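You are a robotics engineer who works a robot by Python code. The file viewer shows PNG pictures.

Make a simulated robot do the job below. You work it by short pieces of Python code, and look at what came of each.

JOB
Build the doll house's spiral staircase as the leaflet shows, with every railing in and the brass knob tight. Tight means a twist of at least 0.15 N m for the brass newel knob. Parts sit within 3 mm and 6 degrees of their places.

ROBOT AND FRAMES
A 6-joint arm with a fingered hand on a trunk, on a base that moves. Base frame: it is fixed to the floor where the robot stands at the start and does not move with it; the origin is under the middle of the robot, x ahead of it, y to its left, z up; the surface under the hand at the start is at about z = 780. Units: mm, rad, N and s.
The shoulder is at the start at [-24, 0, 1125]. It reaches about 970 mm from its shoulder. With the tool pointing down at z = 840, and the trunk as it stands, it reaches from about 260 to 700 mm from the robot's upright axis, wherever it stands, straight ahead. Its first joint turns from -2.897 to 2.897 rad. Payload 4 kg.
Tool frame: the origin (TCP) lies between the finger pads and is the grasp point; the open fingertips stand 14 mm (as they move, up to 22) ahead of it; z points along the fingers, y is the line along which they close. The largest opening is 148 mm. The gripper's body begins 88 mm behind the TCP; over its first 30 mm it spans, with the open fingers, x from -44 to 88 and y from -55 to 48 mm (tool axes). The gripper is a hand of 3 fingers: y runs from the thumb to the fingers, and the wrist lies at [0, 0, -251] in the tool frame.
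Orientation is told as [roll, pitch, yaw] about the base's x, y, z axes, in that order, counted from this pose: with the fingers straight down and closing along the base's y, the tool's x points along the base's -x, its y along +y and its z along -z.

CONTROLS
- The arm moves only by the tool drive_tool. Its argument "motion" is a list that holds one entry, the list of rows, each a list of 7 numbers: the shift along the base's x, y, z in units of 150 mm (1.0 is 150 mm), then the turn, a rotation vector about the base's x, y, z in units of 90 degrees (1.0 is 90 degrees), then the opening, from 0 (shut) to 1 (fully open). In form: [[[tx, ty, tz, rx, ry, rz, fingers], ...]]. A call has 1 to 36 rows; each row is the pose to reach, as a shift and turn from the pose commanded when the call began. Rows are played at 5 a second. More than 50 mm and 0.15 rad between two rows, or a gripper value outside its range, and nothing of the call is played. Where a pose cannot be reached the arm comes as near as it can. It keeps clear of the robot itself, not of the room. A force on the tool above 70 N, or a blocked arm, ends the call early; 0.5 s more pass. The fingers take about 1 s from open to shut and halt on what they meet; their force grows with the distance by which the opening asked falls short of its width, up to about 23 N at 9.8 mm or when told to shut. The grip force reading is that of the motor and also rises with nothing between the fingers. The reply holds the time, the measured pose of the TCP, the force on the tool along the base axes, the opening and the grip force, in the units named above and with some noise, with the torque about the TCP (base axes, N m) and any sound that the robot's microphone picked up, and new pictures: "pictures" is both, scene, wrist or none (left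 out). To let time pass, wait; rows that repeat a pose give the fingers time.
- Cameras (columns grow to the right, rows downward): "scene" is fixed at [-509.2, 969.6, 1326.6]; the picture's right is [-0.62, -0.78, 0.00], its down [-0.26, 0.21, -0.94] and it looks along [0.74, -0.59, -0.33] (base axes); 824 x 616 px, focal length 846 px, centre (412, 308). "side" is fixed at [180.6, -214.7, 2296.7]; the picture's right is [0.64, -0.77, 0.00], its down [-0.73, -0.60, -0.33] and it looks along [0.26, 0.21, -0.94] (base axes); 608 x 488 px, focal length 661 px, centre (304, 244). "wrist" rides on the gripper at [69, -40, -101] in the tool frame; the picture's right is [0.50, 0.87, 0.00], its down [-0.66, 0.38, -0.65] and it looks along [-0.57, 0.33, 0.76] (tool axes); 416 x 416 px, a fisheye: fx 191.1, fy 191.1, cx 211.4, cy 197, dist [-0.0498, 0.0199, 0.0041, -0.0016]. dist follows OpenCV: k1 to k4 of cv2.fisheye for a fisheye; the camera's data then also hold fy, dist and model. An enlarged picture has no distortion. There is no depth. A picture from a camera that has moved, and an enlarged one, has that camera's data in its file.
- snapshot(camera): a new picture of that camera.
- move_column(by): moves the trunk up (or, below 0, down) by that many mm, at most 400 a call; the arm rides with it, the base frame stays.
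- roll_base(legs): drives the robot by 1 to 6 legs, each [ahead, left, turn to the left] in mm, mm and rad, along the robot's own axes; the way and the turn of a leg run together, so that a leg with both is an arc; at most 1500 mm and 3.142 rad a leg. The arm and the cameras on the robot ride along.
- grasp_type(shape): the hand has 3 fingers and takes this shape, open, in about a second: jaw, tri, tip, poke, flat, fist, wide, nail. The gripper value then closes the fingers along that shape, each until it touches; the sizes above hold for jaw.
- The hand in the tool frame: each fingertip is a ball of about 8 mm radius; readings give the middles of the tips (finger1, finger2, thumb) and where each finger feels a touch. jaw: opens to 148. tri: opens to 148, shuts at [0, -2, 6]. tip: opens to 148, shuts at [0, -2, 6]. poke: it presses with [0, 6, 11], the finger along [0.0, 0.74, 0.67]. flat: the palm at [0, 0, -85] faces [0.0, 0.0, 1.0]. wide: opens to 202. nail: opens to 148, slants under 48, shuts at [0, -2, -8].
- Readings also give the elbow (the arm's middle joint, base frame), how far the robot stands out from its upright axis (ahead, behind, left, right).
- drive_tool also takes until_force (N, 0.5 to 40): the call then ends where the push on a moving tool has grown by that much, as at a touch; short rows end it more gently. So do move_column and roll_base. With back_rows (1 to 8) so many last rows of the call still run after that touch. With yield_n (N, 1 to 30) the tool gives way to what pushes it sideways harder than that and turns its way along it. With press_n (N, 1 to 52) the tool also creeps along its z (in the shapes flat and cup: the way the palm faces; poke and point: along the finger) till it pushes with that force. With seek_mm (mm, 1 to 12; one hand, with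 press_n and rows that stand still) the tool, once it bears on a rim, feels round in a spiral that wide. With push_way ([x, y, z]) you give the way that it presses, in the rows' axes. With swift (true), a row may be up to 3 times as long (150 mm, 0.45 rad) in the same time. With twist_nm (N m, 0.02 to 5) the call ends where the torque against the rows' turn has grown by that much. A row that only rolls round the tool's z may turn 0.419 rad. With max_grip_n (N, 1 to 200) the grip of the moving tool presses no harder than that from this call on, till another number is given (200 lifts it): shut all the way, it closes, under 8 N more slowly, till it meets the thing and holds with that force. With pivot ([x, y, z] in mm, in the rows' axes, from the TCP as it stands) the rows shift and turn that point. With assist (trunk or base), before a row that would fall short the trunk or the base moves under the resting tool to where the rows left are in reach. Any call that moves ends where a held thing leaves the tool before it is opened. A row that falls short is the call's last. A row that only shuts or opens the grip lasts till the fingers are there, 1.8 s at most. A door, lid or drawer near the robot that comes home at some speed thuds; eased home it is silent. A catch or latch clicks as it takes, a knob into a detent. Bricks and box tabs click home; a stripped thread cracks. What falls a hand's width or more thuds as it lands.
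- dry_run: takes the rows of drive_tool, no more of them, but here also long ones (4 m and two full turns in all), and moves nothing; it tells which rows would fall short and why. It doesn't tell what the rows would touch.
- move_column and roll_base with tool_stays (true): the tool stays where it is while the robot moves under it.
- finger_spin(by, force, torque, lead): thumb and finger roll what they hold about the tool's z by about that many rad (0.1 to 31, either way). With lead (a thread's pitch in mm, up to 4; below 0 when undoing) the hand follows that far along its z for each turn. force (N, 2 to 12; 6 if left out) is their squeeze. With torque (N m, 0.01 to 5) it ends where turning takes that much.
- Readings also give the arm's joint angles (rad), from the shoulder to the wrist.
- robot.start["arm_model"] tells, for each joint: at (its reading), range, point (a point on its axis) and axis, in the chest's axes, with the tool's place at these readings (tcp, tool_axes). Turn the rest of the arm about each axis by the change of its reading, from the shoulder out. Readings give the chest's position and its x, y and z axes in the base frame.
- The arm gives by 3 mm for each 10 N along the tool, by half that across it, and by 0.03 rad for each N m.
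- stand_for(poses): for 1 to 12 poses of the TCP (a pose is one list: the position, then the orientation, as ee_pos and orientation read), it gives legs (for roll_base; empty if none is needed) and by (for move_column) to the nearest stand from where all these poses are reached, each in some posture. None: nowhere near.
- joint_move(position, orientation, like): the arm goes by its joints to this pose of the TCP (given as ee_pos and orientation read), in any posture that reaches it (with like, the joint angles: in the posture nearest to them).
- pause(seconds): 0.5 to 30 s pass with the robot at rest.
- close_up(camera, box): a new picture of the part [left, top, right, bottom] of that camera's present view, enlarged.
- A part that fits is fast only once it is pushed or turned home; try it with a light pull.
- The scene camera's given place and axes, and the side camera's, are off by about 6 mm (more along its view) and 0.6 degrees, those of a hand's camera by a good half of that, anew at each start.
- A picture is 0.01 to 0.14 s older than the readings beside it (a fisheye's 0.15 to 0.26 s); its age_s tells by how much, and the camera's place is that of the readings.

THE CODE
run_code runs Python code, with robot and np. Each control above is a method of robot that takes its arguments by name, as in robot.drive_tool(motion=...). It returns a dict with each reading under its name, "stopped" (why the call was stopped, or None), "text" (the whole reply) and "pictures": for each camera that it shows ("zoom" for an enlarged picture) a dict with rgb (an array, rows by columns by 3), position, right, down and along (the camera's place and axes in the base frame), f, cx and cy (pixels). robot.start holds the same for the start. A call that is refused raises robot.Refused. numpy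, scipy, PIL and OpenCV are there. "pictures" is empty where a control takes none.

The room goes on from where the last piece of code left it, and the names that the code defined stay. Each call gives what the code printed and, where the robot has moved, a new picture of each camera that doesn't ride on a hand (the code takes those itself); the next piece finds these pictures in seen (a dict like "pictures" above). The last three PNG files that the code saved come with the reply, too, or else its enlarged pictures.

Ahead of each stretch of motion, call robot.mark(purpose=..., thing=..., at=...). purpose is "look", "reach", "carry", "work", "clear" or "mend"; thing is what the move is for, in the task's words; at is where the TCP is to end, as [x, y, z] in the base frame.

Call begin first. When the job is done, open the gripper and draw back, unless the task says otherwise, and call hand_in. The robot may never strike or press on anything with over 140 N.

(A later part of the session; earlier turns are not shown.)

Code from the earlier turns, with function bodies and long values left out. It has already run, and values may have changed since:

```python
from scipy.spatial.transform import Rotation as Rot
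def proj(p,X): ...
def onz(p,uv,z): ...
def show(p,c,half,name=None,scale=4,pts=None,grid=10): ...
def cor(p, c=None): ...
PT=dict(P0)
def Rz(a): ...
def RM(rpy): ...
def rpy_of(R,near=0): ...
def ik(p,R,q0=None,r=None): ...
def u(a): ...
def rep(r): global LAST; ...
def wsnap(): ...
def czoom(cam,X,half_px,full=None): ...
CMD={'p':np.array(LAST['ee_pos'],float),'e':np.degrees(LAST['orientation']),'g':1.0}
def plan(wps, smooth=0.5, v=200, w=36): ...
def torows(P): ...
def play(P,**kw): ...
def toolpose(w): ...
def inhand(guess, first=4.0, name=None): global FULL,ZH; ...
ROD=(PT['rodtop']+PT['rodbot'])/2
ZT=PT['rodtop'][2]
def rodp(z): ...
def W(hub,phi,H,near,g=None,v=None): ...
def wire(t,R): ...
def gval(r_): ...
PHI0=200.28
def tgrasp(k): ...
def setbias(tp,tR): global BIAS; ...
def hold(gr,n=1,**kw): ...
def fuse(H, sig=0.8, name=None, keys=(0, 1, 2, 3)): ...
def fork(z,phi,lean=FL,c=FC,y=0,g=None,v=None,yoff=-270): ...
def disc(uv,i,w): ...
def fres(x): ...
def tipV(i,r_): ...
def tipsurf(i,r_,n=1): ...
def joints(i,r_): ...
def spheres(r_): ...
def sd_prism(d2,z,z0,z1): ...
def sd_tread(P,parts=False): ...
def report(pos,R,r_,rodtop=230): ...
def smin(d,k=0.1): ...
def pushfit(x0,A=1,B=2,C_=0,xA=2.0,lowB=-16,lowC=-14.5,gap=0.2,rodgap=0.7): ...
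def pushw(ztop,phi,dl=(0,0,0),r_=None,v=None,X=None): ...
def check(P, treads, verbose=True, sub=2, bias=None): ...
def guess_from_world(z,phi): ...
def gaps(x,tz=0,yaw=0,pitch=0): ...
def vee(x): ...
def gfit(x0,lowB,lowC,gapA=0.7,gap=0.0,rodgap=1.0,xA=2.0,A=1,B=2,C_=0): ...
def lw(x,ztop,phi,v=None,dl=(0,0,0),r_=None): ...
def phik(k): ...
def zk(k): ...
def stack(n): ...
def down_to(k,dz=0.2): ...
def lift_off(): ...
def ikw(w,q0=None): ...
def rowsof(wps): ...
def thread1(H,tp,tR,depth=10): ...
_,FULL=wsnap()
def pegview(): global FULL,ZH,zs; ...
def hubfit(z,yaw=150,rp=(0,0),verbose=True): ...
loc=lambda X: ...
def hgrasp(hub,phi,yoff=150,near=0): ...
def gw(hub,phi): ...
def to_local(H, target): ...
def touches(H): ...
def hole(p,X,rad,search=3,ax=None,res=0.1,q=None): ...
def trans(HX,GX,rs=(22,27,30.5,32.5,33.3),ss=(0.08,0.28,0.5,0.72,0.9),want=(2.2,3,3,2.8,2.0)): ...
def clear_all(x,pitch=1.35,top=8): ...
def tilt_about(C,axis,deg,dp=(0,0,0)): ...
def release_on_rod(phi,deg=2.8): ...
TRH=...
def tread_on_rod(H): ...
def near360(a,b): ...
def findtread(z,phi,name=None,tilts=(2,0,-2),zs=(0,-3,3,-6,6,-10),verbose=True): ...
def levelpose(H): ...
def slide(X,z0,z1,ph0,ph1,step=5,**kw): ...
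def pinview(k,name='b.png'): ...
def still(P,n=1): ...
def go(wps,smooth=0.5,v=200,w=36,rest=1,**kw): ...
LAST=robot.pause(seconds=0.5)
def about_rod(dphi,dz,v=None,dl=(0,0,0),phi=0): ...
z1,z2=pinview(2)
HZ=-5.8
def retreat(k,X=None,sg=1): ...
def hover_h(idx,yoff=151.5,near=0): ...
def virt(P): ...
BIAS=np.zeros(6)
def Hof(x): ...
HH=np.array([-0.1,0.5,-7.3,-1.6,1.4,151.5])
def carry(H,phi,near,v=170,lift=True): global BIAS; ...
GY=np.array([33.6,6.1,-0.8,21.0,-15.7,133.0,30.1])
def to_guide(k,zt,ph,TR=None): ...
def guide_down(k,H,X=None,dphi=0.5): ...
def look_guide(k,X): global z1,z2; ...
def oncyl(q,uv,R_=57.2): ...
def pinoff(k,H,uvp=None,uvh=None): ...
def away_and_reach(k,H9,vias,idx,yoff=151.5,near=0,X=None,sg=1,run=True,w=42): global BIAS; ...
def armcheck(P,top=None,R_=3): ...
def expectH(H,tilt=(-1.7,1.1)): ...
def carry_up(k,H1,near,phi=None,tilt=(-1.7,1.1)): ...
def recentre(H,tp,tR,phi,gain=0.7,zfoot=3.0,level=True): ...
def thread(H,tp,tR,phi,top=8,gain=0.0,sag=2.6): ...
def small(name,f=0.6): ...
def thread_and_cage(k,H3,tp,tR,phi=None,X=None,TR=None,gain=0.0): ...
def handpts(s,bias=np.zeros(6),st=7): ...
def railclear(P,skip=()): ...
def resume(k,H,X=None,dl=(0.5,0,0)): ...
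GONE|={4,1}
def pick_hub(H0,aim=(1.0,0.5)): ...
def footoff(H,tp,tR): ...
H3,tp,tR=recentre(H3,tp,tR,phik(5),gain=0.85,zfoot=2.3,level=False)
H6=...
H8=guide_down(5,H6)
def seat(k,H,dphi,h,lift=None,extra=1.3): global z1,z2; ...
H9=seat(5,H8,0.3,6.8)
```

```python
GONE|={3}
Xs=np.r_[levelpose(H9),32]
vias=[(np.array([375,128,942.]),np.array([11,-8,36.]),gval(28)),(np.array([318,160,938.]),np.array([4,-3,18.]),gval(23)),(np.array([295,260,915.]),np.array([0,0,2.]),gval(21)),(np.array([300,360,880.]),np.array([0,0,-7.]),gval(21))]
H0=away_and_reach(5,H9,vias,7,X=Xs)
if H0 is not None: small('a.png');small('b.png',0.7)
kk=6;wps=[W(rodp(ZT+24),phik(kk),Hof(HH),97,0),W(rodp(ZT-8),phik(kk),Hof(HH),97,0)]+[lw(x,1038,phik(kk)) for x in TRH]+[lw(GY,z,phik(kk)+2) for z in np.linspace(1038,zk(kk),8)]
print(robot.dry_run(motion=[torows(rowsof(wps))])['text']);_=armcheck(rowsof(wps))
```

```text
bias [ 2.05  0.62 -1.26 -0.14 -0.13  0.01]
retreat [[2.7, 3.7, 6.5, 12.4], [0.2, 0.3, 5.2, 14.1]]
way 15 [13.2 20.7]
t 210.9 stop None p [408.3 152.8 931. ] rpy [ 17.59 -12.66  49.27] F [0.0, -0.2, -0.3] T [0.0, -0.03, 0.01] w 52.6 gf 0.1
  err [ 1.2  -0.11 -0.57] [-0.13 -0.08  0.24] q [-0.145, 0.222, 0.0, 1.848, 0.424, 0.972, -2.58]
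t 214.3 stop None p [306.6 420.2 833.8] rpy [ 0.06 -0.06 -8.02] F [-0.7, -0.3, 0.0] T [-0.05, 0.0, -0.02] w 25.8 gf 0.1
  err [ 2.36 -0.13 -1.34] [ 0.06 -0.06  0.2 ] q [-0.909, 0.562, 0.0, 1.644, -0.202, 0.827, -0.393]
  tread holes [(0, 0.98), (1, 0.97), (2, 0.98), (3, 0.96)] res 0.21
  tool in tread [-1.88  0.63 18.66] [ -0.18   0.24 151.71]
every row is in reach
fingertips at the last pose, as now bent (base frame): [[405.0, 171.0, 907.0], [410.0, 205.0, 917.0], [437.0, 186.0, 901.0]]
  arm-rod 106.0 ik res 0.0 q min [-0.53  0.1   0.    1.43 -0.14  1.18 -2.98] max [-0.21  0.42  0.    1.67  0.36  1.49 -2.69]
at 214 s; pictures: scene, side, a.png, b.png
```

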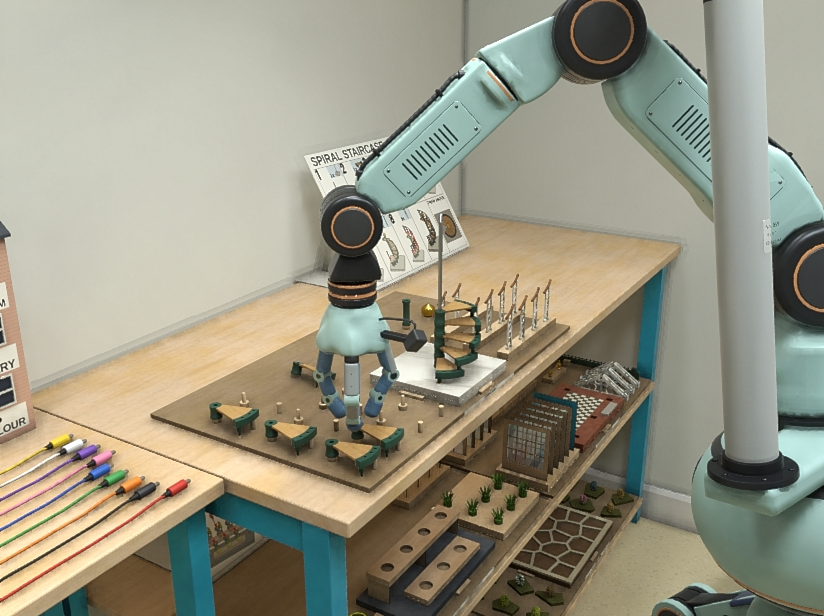

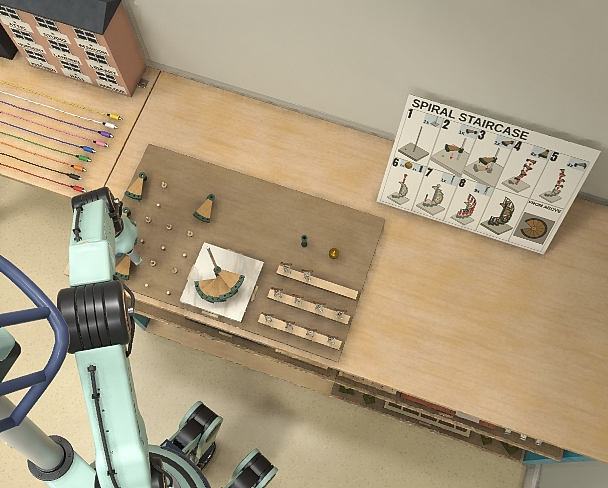

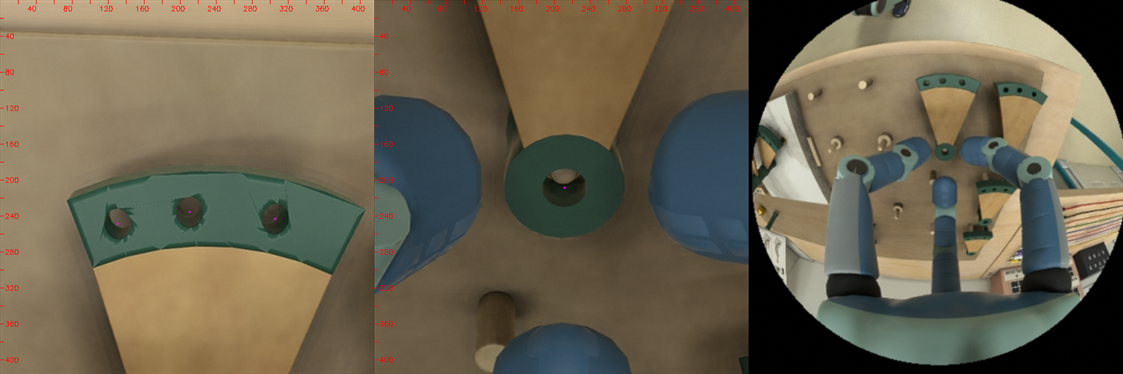

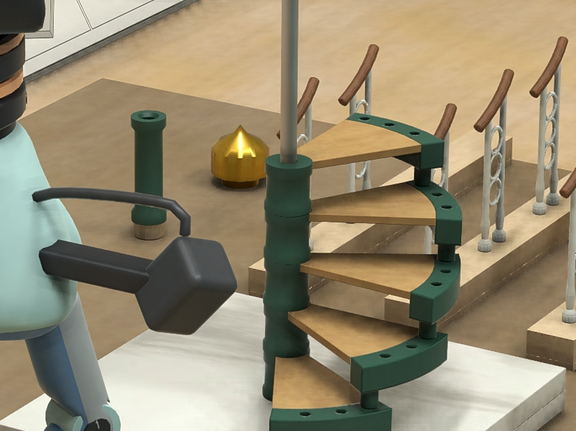

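```python
def pick_hub(H0,aim=(1.0,0.5),mix=0.35):
    d=to_local(H0,[aim[0],aim[1],HZ]);d0=Rz(PHI0)@np.array([0.9,0.4,0]);d[:2]=mix*d[:2]+(1-mix)*d0[:2]
    r=go([(CMD['p']+d,None,None,45)],0.3)
    H=inhand((np.array([0,0,HZ]),H0[1]));x=-H[1].T@H[0]
    if np.hypot(*x[:2])>2.2 or abs(x[2]-HZ)>1.8: print('off');return None
    hold(0,max_grip_n=10);H=inhand(H,name='a.png');touches(H)
    return H if all(t is not None for t in LAST.get('touch',[None])) else None
H1=pick_hub(H0)
if H1 is not None:
    H3,tp,tR=carry_up(6,H1,97,tilt=(-1.3,1.5));small('a.png');small('b.png')
```

```text
t 215.7 stop None p [304. 420. 810.] rpy [ 0.06 -0.06 -8.02] F [0.3, 0.2, -0.7] T [0.0, -0.01, 0.0] w 25.8 gf 0.0
  err [ 1.13  0.39 -0.67] [ 0.06 -0.06  0.2 ] q [-0.906, 0.599, 0.0, 1.662, -0.213, 0.773, -0.382]
  tread holes [(0, 0.99), (1, 0.97), (2, 0.98), (3, 0.96)] res 0.34
  tool in tread [-0.17 -0.64 -6.25] [ -0.03   0.06 151.74]
t 217.1 stop None p [304.  419.7 810.3] rpy [ 0.17 -0.06 -8.02] F [-0.8, -0.2, 0.3] T [-0.04, -0.01, -0.02] w 13.7 gf 10.2
  err [ 1.13  0.09 -0.37] [ 0.17 -0.06  0.2 ] q [-0.906, 0.597, 0.0, 1.662, -0.213, 0.773, -0.382]
  tread holes [(0, 0.99), (1, 0.97), (2, 0.98), (3, 0.96)] res 0.4
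  tool in tread [ 0.1  -0.15 -8.18] [ -0.65   0.96 151.88]
  tip radii [12.3 14.6 12.6] touch in tread [[4.4, -6.8, -12.9], [-9.1, -1.7, -13.3], [4.2, 8.6, -13.0]]
23 hand-rod [64. 50. 35. 22. 14.  8.  3.  2.] tread-rod [26, 20, 21, 30, 22, 16, 12, 10]
  arm-rod 146.0 ik res 0.0 q min [-0.91  0.09  0.    1.54 -0.21  0.78 -2.71] max [-0.53  0.59  0.    1.66 -0.13  1.33 -0.38]
t 222.2 stop None p [ 394.3  205.4 1060.4] rpy [-1.32  1.38 97.06] F [0.2, -0.7, 0.8] T [0.0, -0.02, 0.0] w 13.8 gf 10.0
  err [ 1.26 -3.04 -1.32] [-0.02 -0.12 -0.12] q [-0.529, 0.098, 0.0, 1.607, -0.133, 1.264, -2.705]
  tread holes [(0, 0.99), (1, 0.97), (2, 0.98), (3, 0.97)] res 0.67
  tool in tread [ 0.32 -0.38 -8.22] [ -0.3    1.36 152.64]
  tip radii [12.2 14.6 12.6] touch in tread [[4.1, -6.8, -12.7], [-8.5, -0.4, -13.3], [3.7, 6.9, -13.3]]
  fuse [('side', 1, 0.97), ('side', 2, 0.97), ('side', 3, 0.97)] x [-0.83  1.9   0.1  -0.01  0.   -0.02] res 0.5
  hub-rod [0.7 0.7] z 1068.57 foot-rod [1.01 0.7 ] tread rpy [  0.81  -0.57 -55.47]
at 222 s; pictures: scene, side, a.png, b.png
```

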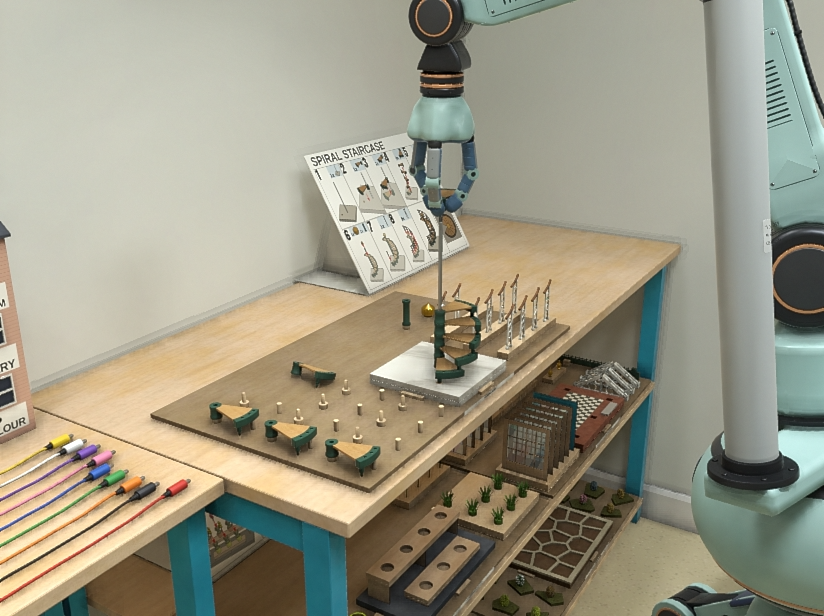

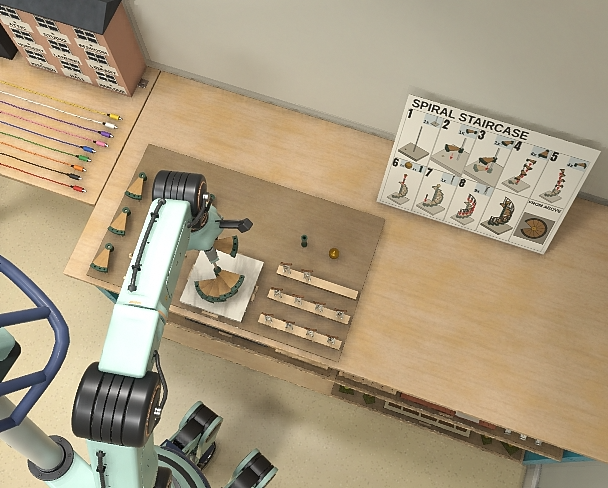

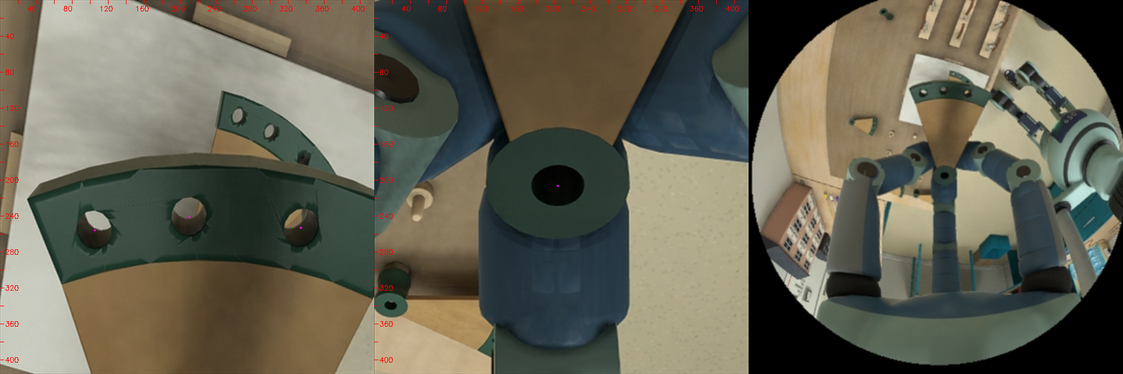

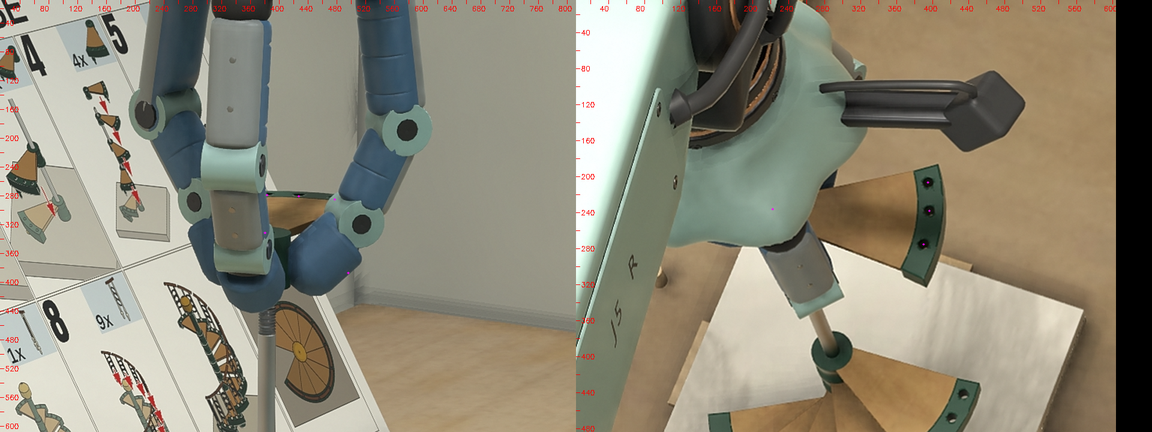

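```python
LAST=robot.pause(seconds=0.5);print(LAST['ee_pos'])
H3=inhand(H3);tp,tR=fuse(H3);setbias(tp,tR)
zs=czoom('scene',rodp(ZT+10),69);t=tp+tR@H3[0];R=tR@H3[1]
tips=[tipsurf(i,r_)[::9]@tR.T+tp for i,r_ in enumerate((13.6,13.6,13.6))]
show(zs,(412,300),(150,110),'a.png',3.5,proj(cor(zs),np.r_[wire(t,R),[rodp(ZT-z)+sg*3*np.array(zs['right']) for z in range(0,30,4) for sg in (1,-1)]]),10)
```

```text
[394.3, 205.3, 1060.5]
  tread holes [(0, 0.99), (1, 0.97), (2, 0.98), (3, 0.97)] res 0.54
  tool in tread [ 0.33 -0.41 -8.17] [ -0.32   1.36 152.67]
  fuse [('side', 1, 0.96), ('side', 2, 0.98), ('side', 3, 0.97)] x [-1.14  1.58  0.08 -0.01 -0.    0.  ] res 0.2
  hub-rod [0.37 0.35] z 1068.59 foot-rod [0.68 0.35] tread rpy [  0.83  -0.56 -55.48]
at 223 s; pictures: scene, side, a.png
```

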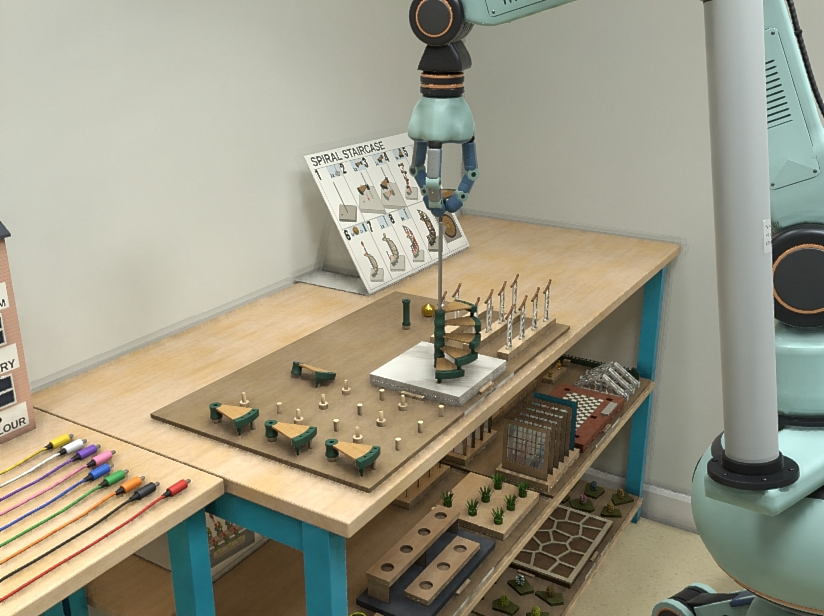

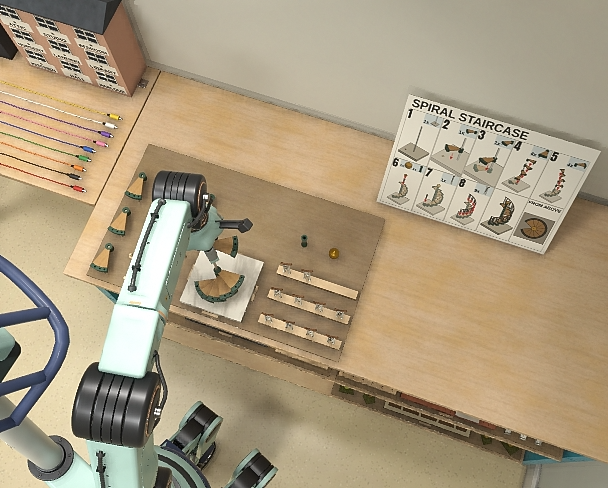

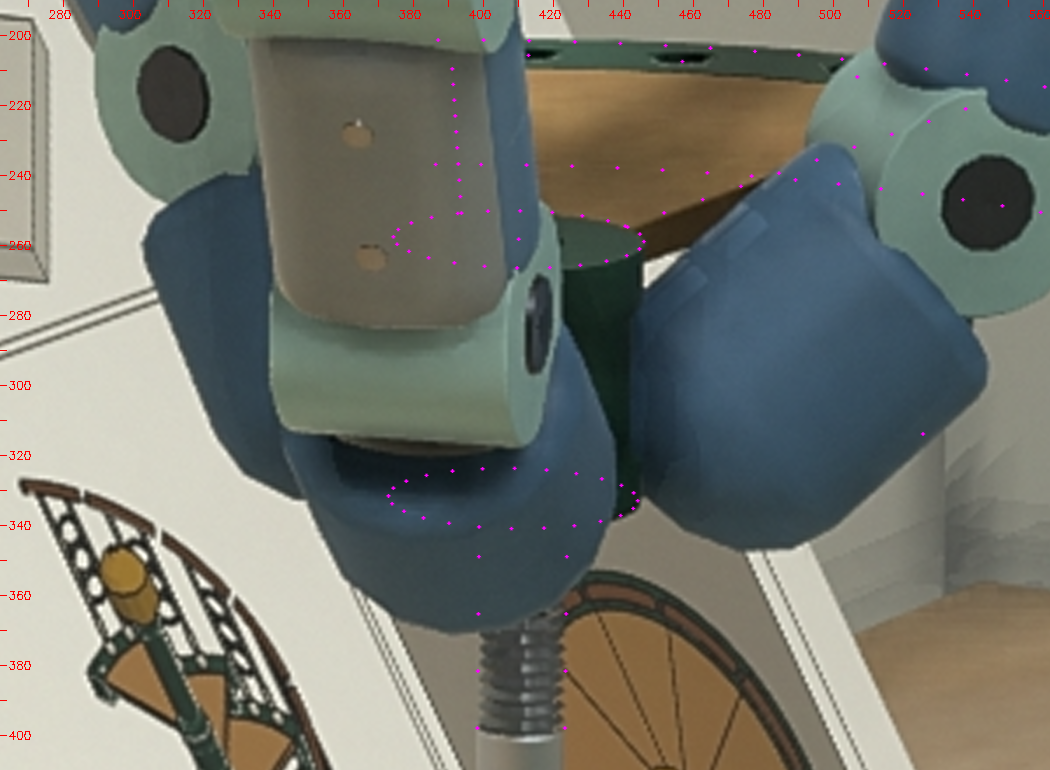

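```python
H6=thread_and_cage(6,H3,tp,tR,gain=0.5)
```

```text
t 225.1 stop None p [ 392.   207.9 1031.3] rpy [ 0.11 -1.03 97.  ] F [0.5, -1.1, 0.6] T [-0.01, 0.05, -0.01] w 13.9 gf 9.8
  err [-0.74 -0.3  -0.43] [-0.07  0.25 -0.18] q [-0.494, 0.12, 0.0, 1.663, -0.077, 1.189, -2.751]
  feats [1, 2, 3, 0] res 0.63 tool in tread [ 0.24 -0.08 -8.49] [  0.28   1.11 152.2 ]
  tip radii [14.3 14.6 12.6] touch in tread [[4.9, -7.8, -13.4], [-8.5, -1.4, -12.7], [3.6, 6.9, -13.6]]
hub [ 0.13 -1.58 -7.2 ] [  1.26   1.87 -55.09]
  bias [ 0.41  0.1  -0.62 -0.15  0.15 -0.08]
t 227.9 stop None p [ 418.8  183.1 1036.9] rpy [ 20.86 -15.93  77.86] F [-0.6, 0.1, -0.1] T [-0.01, 0.0, -0.02] w 52.5 gf 0.1
  err [ 1.38 -0.56 -1.33] [-0.3  -0.08 -0.13] q [-0.211, 0.283, 0.0, 1.449, 0.353, 1.473, -2.85]
  feats [1, 2, 3, 0] res 0.1 tool in tread [32.63  6.78  0.36] [ 19.52 -13.92 133.8 ]
  tread at [   1.67   -1.08 1037.21] [  0.51   2.49 -55.5 ]
[ 33.01   6.7   -1.    21.03 -16.01 133.4 ] [-0.29  0.6   0.4   0.03 -0.31  0.4 ]
at 228 s; pictures: scene, side, a.png
```

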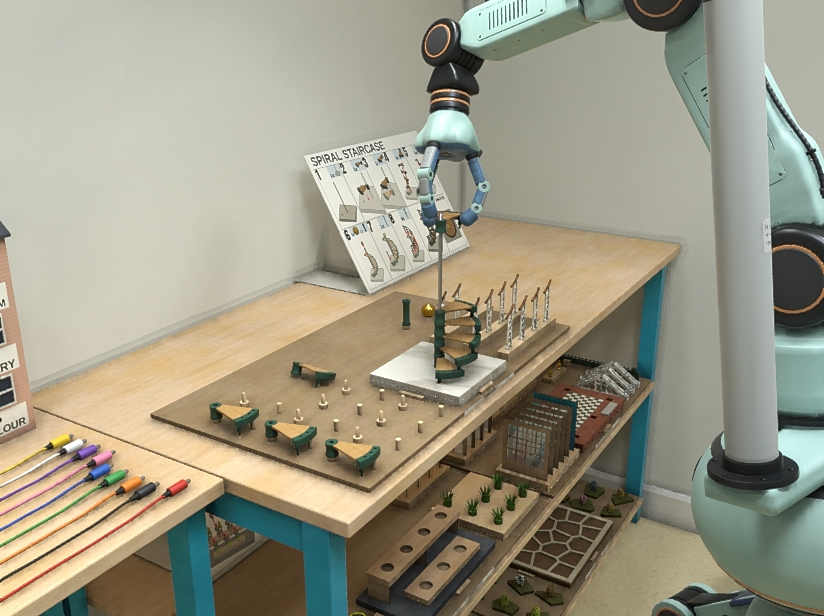

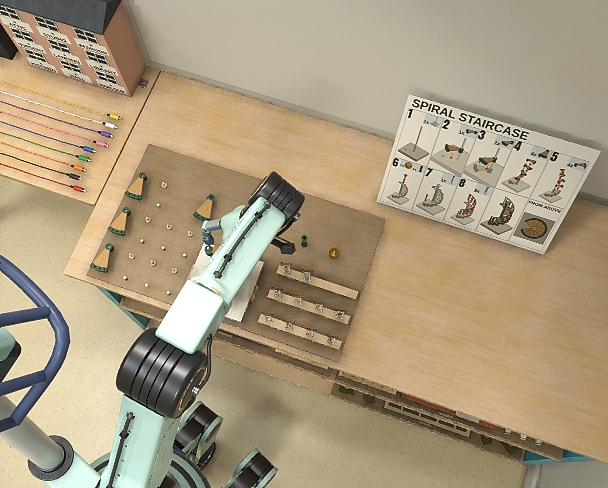

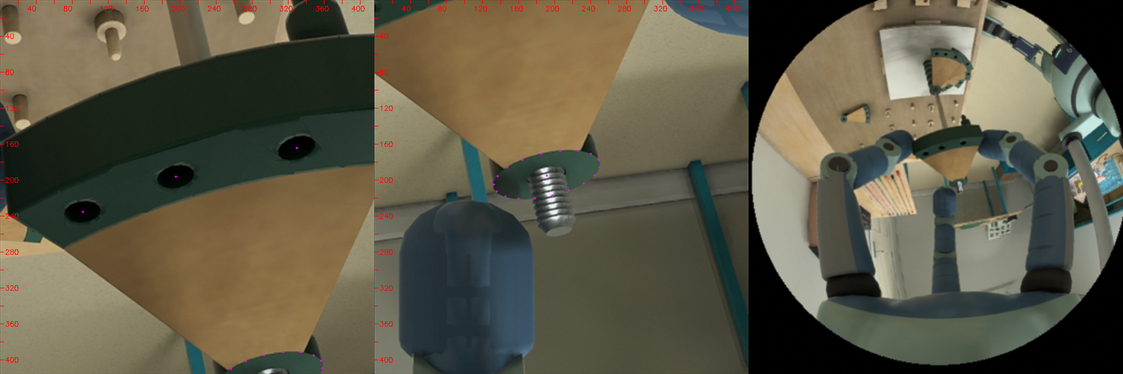

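```python
H8=guide_down(6,H6);small('a.png');small('b.png',0.75);d=pinoff(6,H8)
```

```text
bias [-0.12  1.5  -1.67 -0.13 -0.16 -0.1 ]
t 231.2 stop stopped in row 10: the held thing left the tool; the commanded pose is now the measured one p [419.7 183.7 999.5] rpy [ 21.37 -15.58  78.78] F [0.3, 0.0, -0.8] T [0.01, -0.02, -0.01] w 44.6 gf 0.2
t: 231.2
ee_pos: [419.7, 183.7, 999.5]
orientation: [0.373, -0.272, 1.375]
force: [0.3, 0.0, -0.8]
torque: [0.01, -0.02, -0.01]
grip_width: 44.6
gripper_force: 0.2
shape: jaw
fingertips: [[25.8, 14.8, 5.7], [-25.9, 14.8, 5.4], [-0.1, -28.8, 6.3]]
joint angles: [-0.211, 0.323, 0.0, 1.494, 0.347, 1.405, -2.892]
elbow: [173.5, 29.8, 1334.1]
joints allow a turn about the tool's z of: [5.76, 0.0]
trunk
None
  feats [1, 2, 3, 0] res 0.09 tool in tread [34.86  6.81 -2.49] [ 21.54 -16.76 132.76]
  tread at [   0.14   -0.45 1001.22] [ -0.59  -1.04 -53.96]
[ 34.74   6.87  -1.93  21.17 -15.62 132.86] [ 1.44  0.77 -0.53  0.17  0.08 -0.14]
  0 gap -0.1 at [ 49.5 -18.7  -8.5] rod 39.96 low -19.4
  1 gap 0.04 at [2.8 8.  0. ] rod 2.09 low -2.6
  2 gap 1.14 at [57.6 22.3 -9.5] rod None low -27.2
  rod clearance: fingers 7.5 body 31.9
  hole px [196.6 233.3] 0.98
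  pin px [280.6 499.2] pin-hole (radial,tangential,up) [ 0.   -0.28 79.18] by model [ 0.35 -0.13 79.51]
at 231 s; pictures: scene, side, a.png, b.png
```

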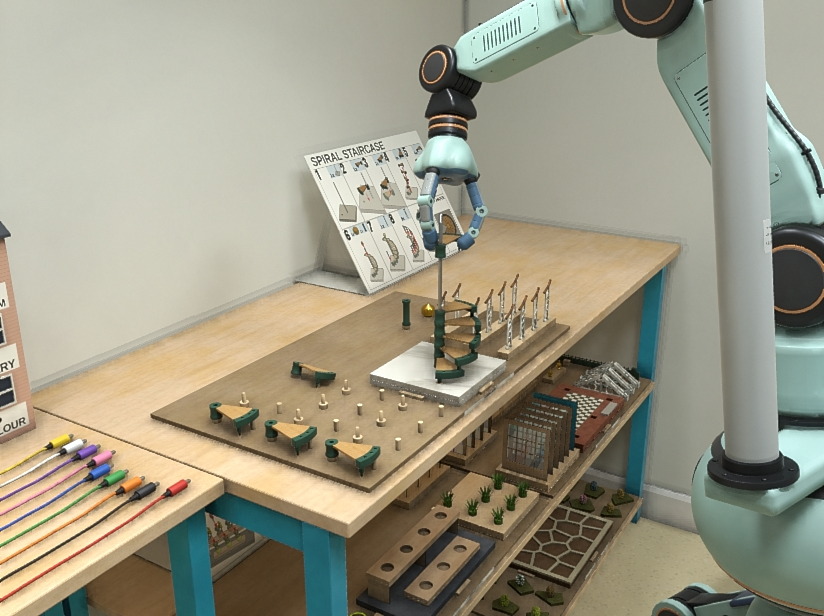

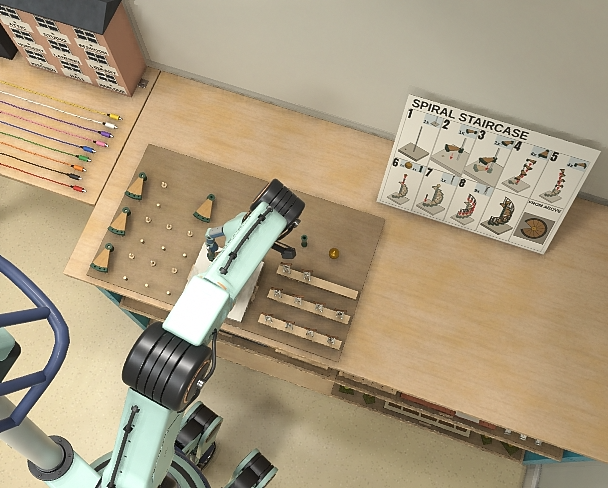

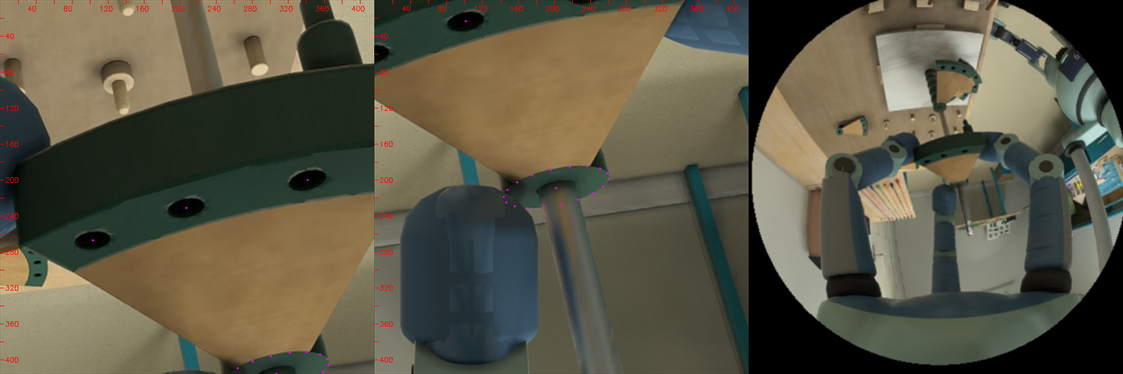

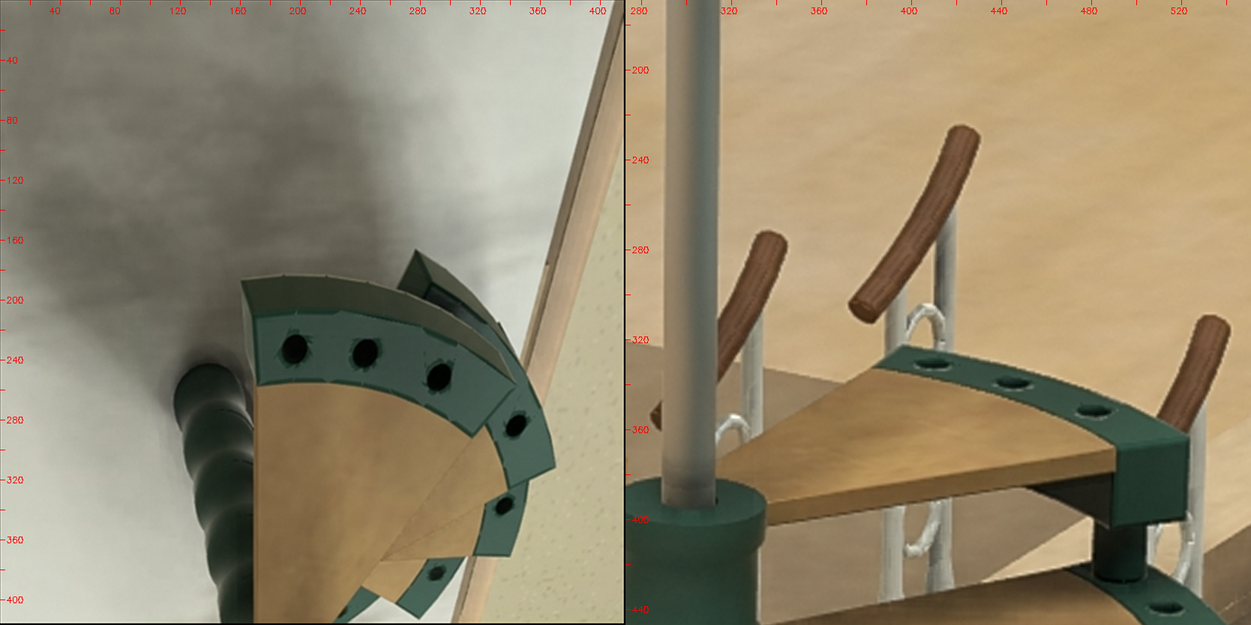

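```python
def resume(k,H,dphi=0,X=None,dl=(0,0,0)):
    X=GY if X is None else X
    x=levelpose(H);x[5]=near360(x[5],X[5]);zt,ph=tread_on_rod(H);ph=near360(ph,CMD['e'][2]-X[5]+360);Xn=np.r_[x+np.r_[dl,0,0,0],X[6]];z1_=zk(k)+10
    n=max(2,int(np.ceil((zt-z1_-8)/7)));zz=np.r_[zt-2,np.linspace(zt-6,z1_+2.5,n),z1_,z1_,z1_]
    ws=[lw(Xn,z,ph+dphi*min(1,(zt-z)/30)) for z in zz]
    r=play(np.array([np.r_[w[0],w[1],CMD['g']] for w in ws]),until_force=5)
    H=look_guide(k,X);small('a.png');small('b.png',0.75);return H
H8=resume(6,H8,0.7,dl=(-1.0,-0.6,0));d=pinoff(6,H8)
```

```text
bias [-0.62  0.82 -0.1  -0.2  -0.04  0.12]
t 235.0 stop None p [419.  183.9 922.9] rpy [ 21.37 -15.53  79.35] F [-0.3, 0.2, 0.2] T [-0.02, -0.02, -0.02] w 44.9 gf 0.0
  err [ 0.09 -0.56 -1.14] [-0.    0.06 -0.13] q [-0.208, 0.407, 0.0, 1.588, 0.361, 1.241, -2.965]
  feats [1, 2, 3, 0] res 0.28 tool in tread [33.53  6.53 -2.37] [ 20.87 -15.71 133.33]
  tread at [  1.28  -0.46 925.47] [ -0.45   0.23 -53.87]
[ 33.55   6.58  -2.55  21.36 -15.54 133.2 ] [ 0.25  0.48 -1.15  0.36  0.16  0.2 ]
  0 gap 0.07 at [ 42.4 -16.6  -3.1] rod 38.71 low -18.9
  1 gap -0.55 at [ 1.4  7.5 -0.5] rod 1.28 low -3.2
  2 gap 0.99 at [57.4 22.2 -9.1] rod 60.05 low -26.8
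  rod clearance: fingers 7.2 body 28.6
  hole px [171.3 203.6] 0.83
  pin px [174.9 219. ] pin-hole (radial,tangential,up) [-0.    0.14  2.49] by model [-0.    0.14  2.5 ]
at 235 s; pictures: scene, side, a.png, b.png
```

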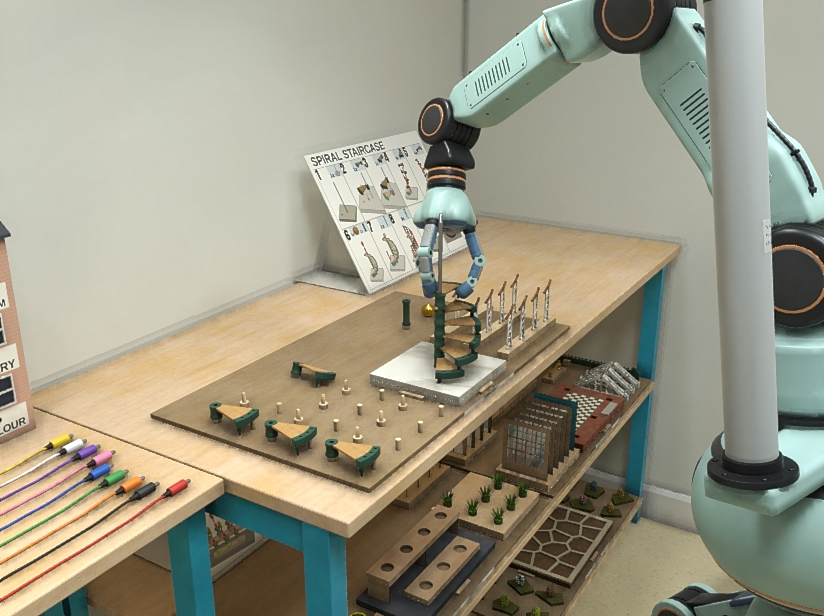

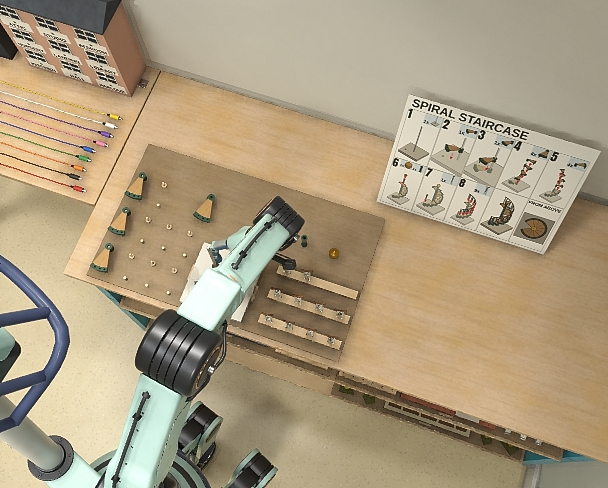

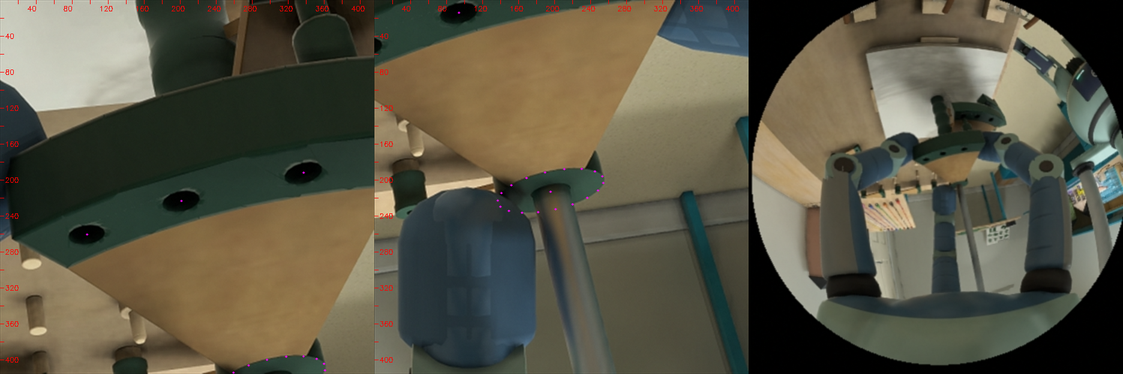

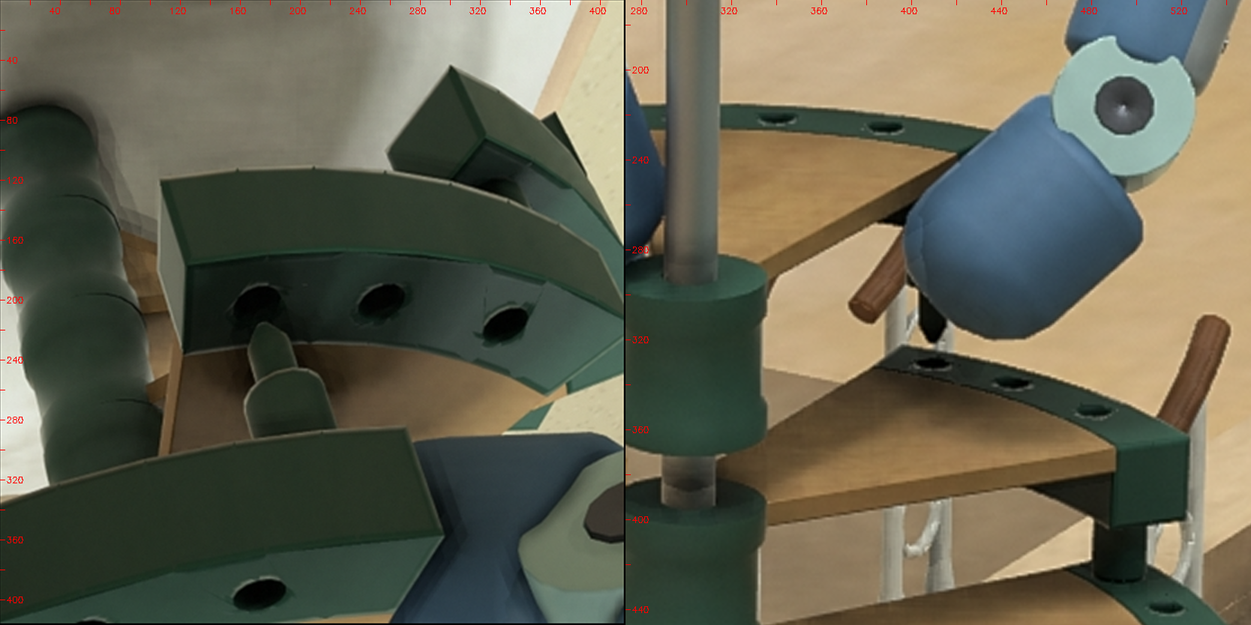

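```python
H9=seat(6,H8,0.0,2.5)
Xs=np.r_[levelpose(H9),32];Xs[5]=near360(Xs[5],133)
ph0,eh0=hover_h(0)
print(robot.stand_for(poses=[[*map(float,ph0),0,0,float(np.radians(eh0[2]))],[*map(float,ph0+[0,0,46]),0,0,float(np.radians(eh0[2]))]]))
```

```text
t 237.1 stop None p [418.6 183.4 916.6] rpy [ 19.31 -13.52  79.98] F [-0.2, 0.8, 0.2] T [-0.03, 0.04, 0.0] w 49.4 gf 0.2
  err [-0.36 -0.99  1.87] [ 0.12 -0.01 -0.04] q [-0.227, 0.401, 0.0, 1.611, 0.321, 1.196, -2.934]
None
  feats [1, 2, 3, 0] res 0.28 tool in tread [33.83  6.22 -1.16] [ 18.69 -12.95 134.18]
  tread at [  1.51  -0.95 917.47] [ -0.01   0.83 -54.19]
want 915.8664829286944 -54.69999999999999
{'stopped': None, 'text': 'legs: [[0.0, 225.0, 0.0]]\nby: 100.0', 'legs': [[0.0, 225.0, 0.0]], 'by': 100.0, 'pictures': {}}
at 237 s; pictures: scene, side, b.png
```

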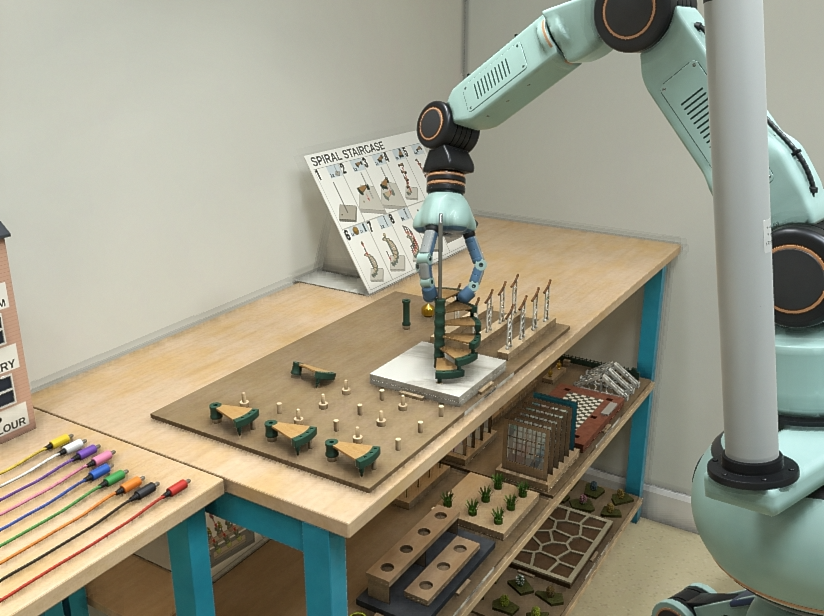

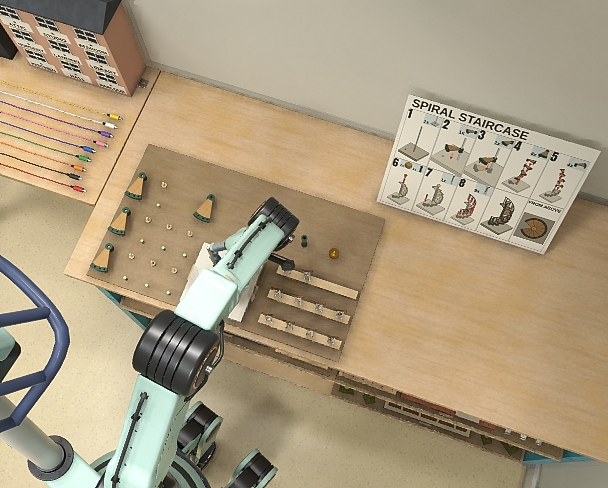

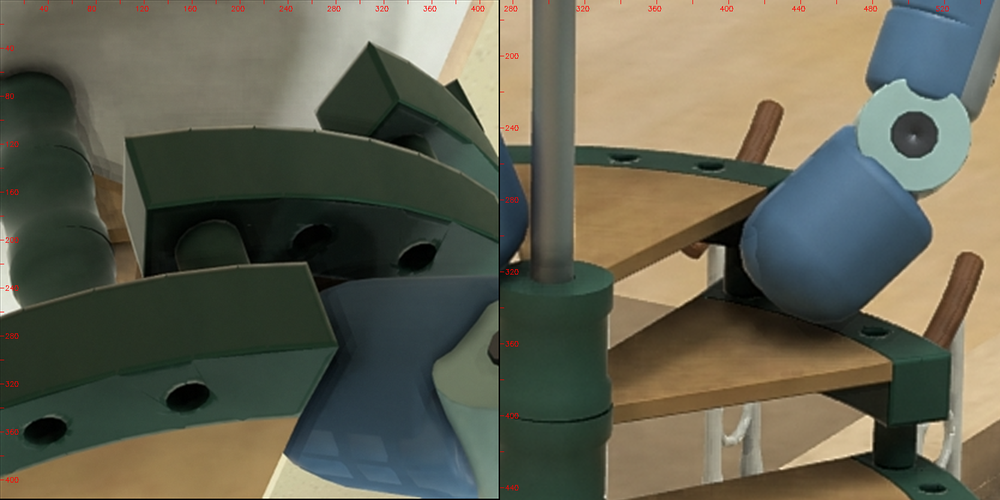

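```python
GONE|={7}
def shifted(dy,dx=0):
    r=dict(LAST);r['chest position']=(np.array(LAST['chest position'])+[dx,dy,0]).tolist();return r
BIASs=BIAS.copy();BIAS=np.zeros(6)
for dy in (50,70,90,120):
    r_=shifted(dy);q,res=ik(ph0,RM(eh0),[-0.77,1.1,0,0.5,-0.13,1.4,-0.6],r_);out=[('idx0',q[3].round(2),round(res,1))]
    for kk in (7,8):
        for X,z in ((np.r_[HH,14],1040),(GY,1038),(GY,zk(kk))):
            w=lw(X,z,phik(kk)-360);q,res=ik(w[0],RM(w[1]),[-0.3,0.4,0,1.2,0.1,1.6,2.9],r_);out.append((kk,q[[5,6]].round(2).tolist()))
    print(dy,out)
BIAS=BIASs
sd=cor(dict(robot.start['pictures']['side'],cam='side'))
for uv,z in (((208,410),100),((262,455),100),((190,440),100)): X=onz(sd,np.array(uv,float),z);print(X.round(0),'to table edge',((X-onz(sd,np.array([230,352.]),780))@u(200.28)).round(0))
```

```text
50 [('idx0', np.float64(0.65), np.float64(0.0)), (7, [1.14, 2.94]), (7, [1.7, 2.99]), (7, [1.46, 2.94]), (8, [1.14, 2.4]), (8, [1.8, 2.61]), (8, [1.59, 2.6])]
70 [('idx0', np.float64(0.8), np.float64(0.0)), (7, [1.13, 2.89]), (7, [1.7, 2.95]), (7, [1.46, 2.9]), (8, [1.13, 2.35]), (8, [1.79, 2.58]), (8, [1.58, 2.57])]
90 [('idx0', np.float64(0.92), np.float64(0.0)), (7, [1.13, 2.84]), (7, [1.7, 2.91]), (7, [1.46, 2.87]), (8, [1.12, 2.3]), (8, [1.78, 2.54]), (8, [1.57, 2.54])]
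120 [('idx0', np.float64(1.06), np.float64(0.0)), (7, [1.12, 2.76]), (7, [1.7, 2.85]), (7, [1.46, 2.81]), (8, [1.12, 2.21]), (8, [1.76, 2.49]), (8, [1.55, 2.49])]
[142. 156. 100.] to table edge 109.0
[148. -69. 100.] to table edge 181.0
[ 36. 138. 100.] to table edge 214.0
at 237 s; pictures: none, as the robot has not moved
```

```python
tread_on_rod(H9)
wr=retreat(6,Xs);P1=plan(wr,0.3);c1=check(P1,stack(6),False);print(c1[:,:2].round(1).T)
c=virt(P1);b=BIAS.copy();BIAS=np.zeros(6)
SH=np.array([-10,90,0.]);tgt=ph0+[0,0,31]-SH
wps=[(np.array([462,185,965.]),np.array([12,-8,70.]),gval(28)),(np.array([482,255,950.]),np.array([3,-2,42.]),gval(23)),(np.array([484,360,895.]),np.array([0,0,8.]),gval(20.5)),(tgt+[0,-12,12],eh0,gval(20.5)),(tgt,eh0,gval(20.5),90)]
P2=plan(wps,0.5,w=42);c2=check(P2,stack(6),False);CMD.update(c);BIAS=b;print(len(P2),c2.min(0).round(1),railclear(P2).min());o,Q=armcheck(np.r_[P1,P2])
if c2[:,:2].min()>8 and o[:,0].min()>25 and o[:,1].max()<1:
    robot.mark(purpose='clear',thing='sixth tread',at=wr[-1][0].tolist());play(P1);BIAS=np.zeros(6)
    robot.mark(purpose='reach',thing='seventh tread',at=ph0.tolist());play(P2)
    r=robot.roll_base(legs=[[-10.,90.,0.]]);rep(r);print(r['robot x, y, heading'],r['chest position'])
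```

```text
bias [-0.98  0.29  1.47  0.11 -0.01 -0.18]
[[ 1.7  2.7  5.5 11.7]
 [ 0.7  1.2  7.  16.2]]
15 [17.3 19.  17.5] 84.71710322114158
  arm-rod 86.0 ik res 0.0 q min [-0.74  0.36  0.    0.83 -0.13  1.1  -2.93] max [-0.19  0.94  0.    1.61  0.32  1.3  -0.66]
t 238.2 stop None p [434.1 167.1 948.8] rpy [ 19.48 -13.46  79.76] F [-0.7, -0.2, -0.7] T [0.04, 0.01, 0.01] w 54.5 gf 0.1
  err [-0.63 -1.43  0.06] [0.29 0.05 0.24] q [-0.192, 0.391, 0.0, 1.522, 0.307, 1.3, -2.934]
t 241.5 stop None p [478.6 450.8 838.4] rpy [-0.11  0.   -8.19] F [-0.6, -0.2, -0.1] T [-0.02, -0.01, 0.01] w 27.2 gf 0.0
  err [-0.92  0.53 -1.74] [-0.11  0.    0.03] q [-0.738, 0.932, 0.0, 0.845, -0.136, 1.229, -0.654]
t 243.1 stop None p [468.7 538.4 839.4] rpy [ 0.    0.   -8.08] F [-0.3, 0.2, -0.6] T [0.02, 0.01, 0.01] w 27.2 gf 0.2
[-9.7, 87.8, -0.003] [-77.0, 88.4, 1031.3]
at 243 s; pictures: scene, side
```

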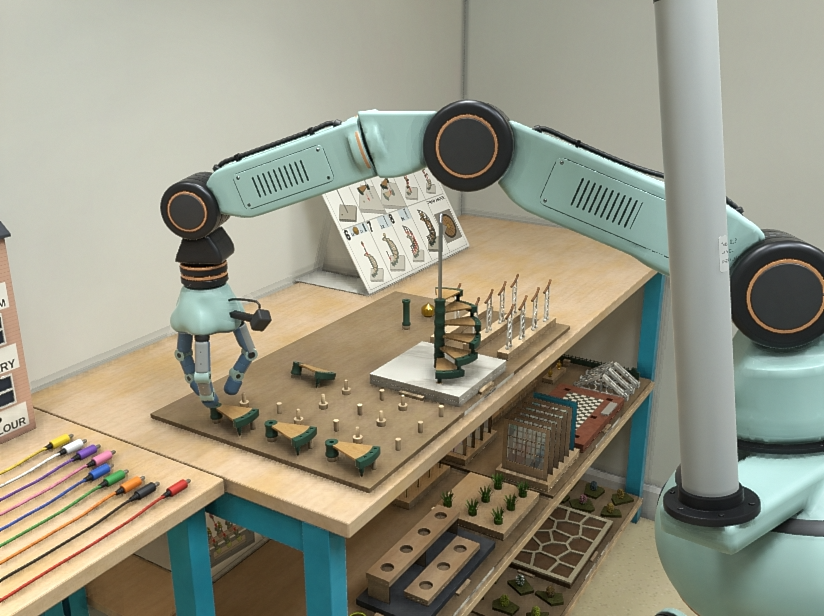

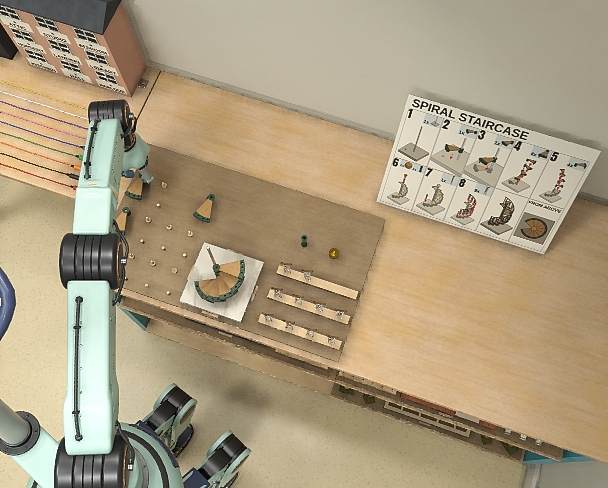

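```python
CMD['p']=CMD['p']+[-9.4,88.0,0];CMD['e']=CMD['e']+[0,0,0.06]
H0=inhand(gw(PT[('t',0,0)],PHI0),name='a.png');small('a.png');tp,tR=toolpose(FULL)
print('hub seen - known',tp+tR@H0[0]-PT[('t',0,0)],Rot.from_matrix(tR@H0[1]).as_euler('xyz',degrees=True),'cmd-hub',CMD['p']-PT[('t',0,0)])
```

```text
tread holes [(0, 0.97), (1, 0.97), (2, 0.97), (3, 0.98)] res 0.21
  tool in tread [ 0.27 -2.66 22.76] [  0.12   0.21 151.77]
hub seen - known [ 0.47 -2.92  2.5 ] [   0.14    0.27 -159.72] cmd-hub [ 0.6 -2.  25.2]
at 243 s; pictures: a.png
```

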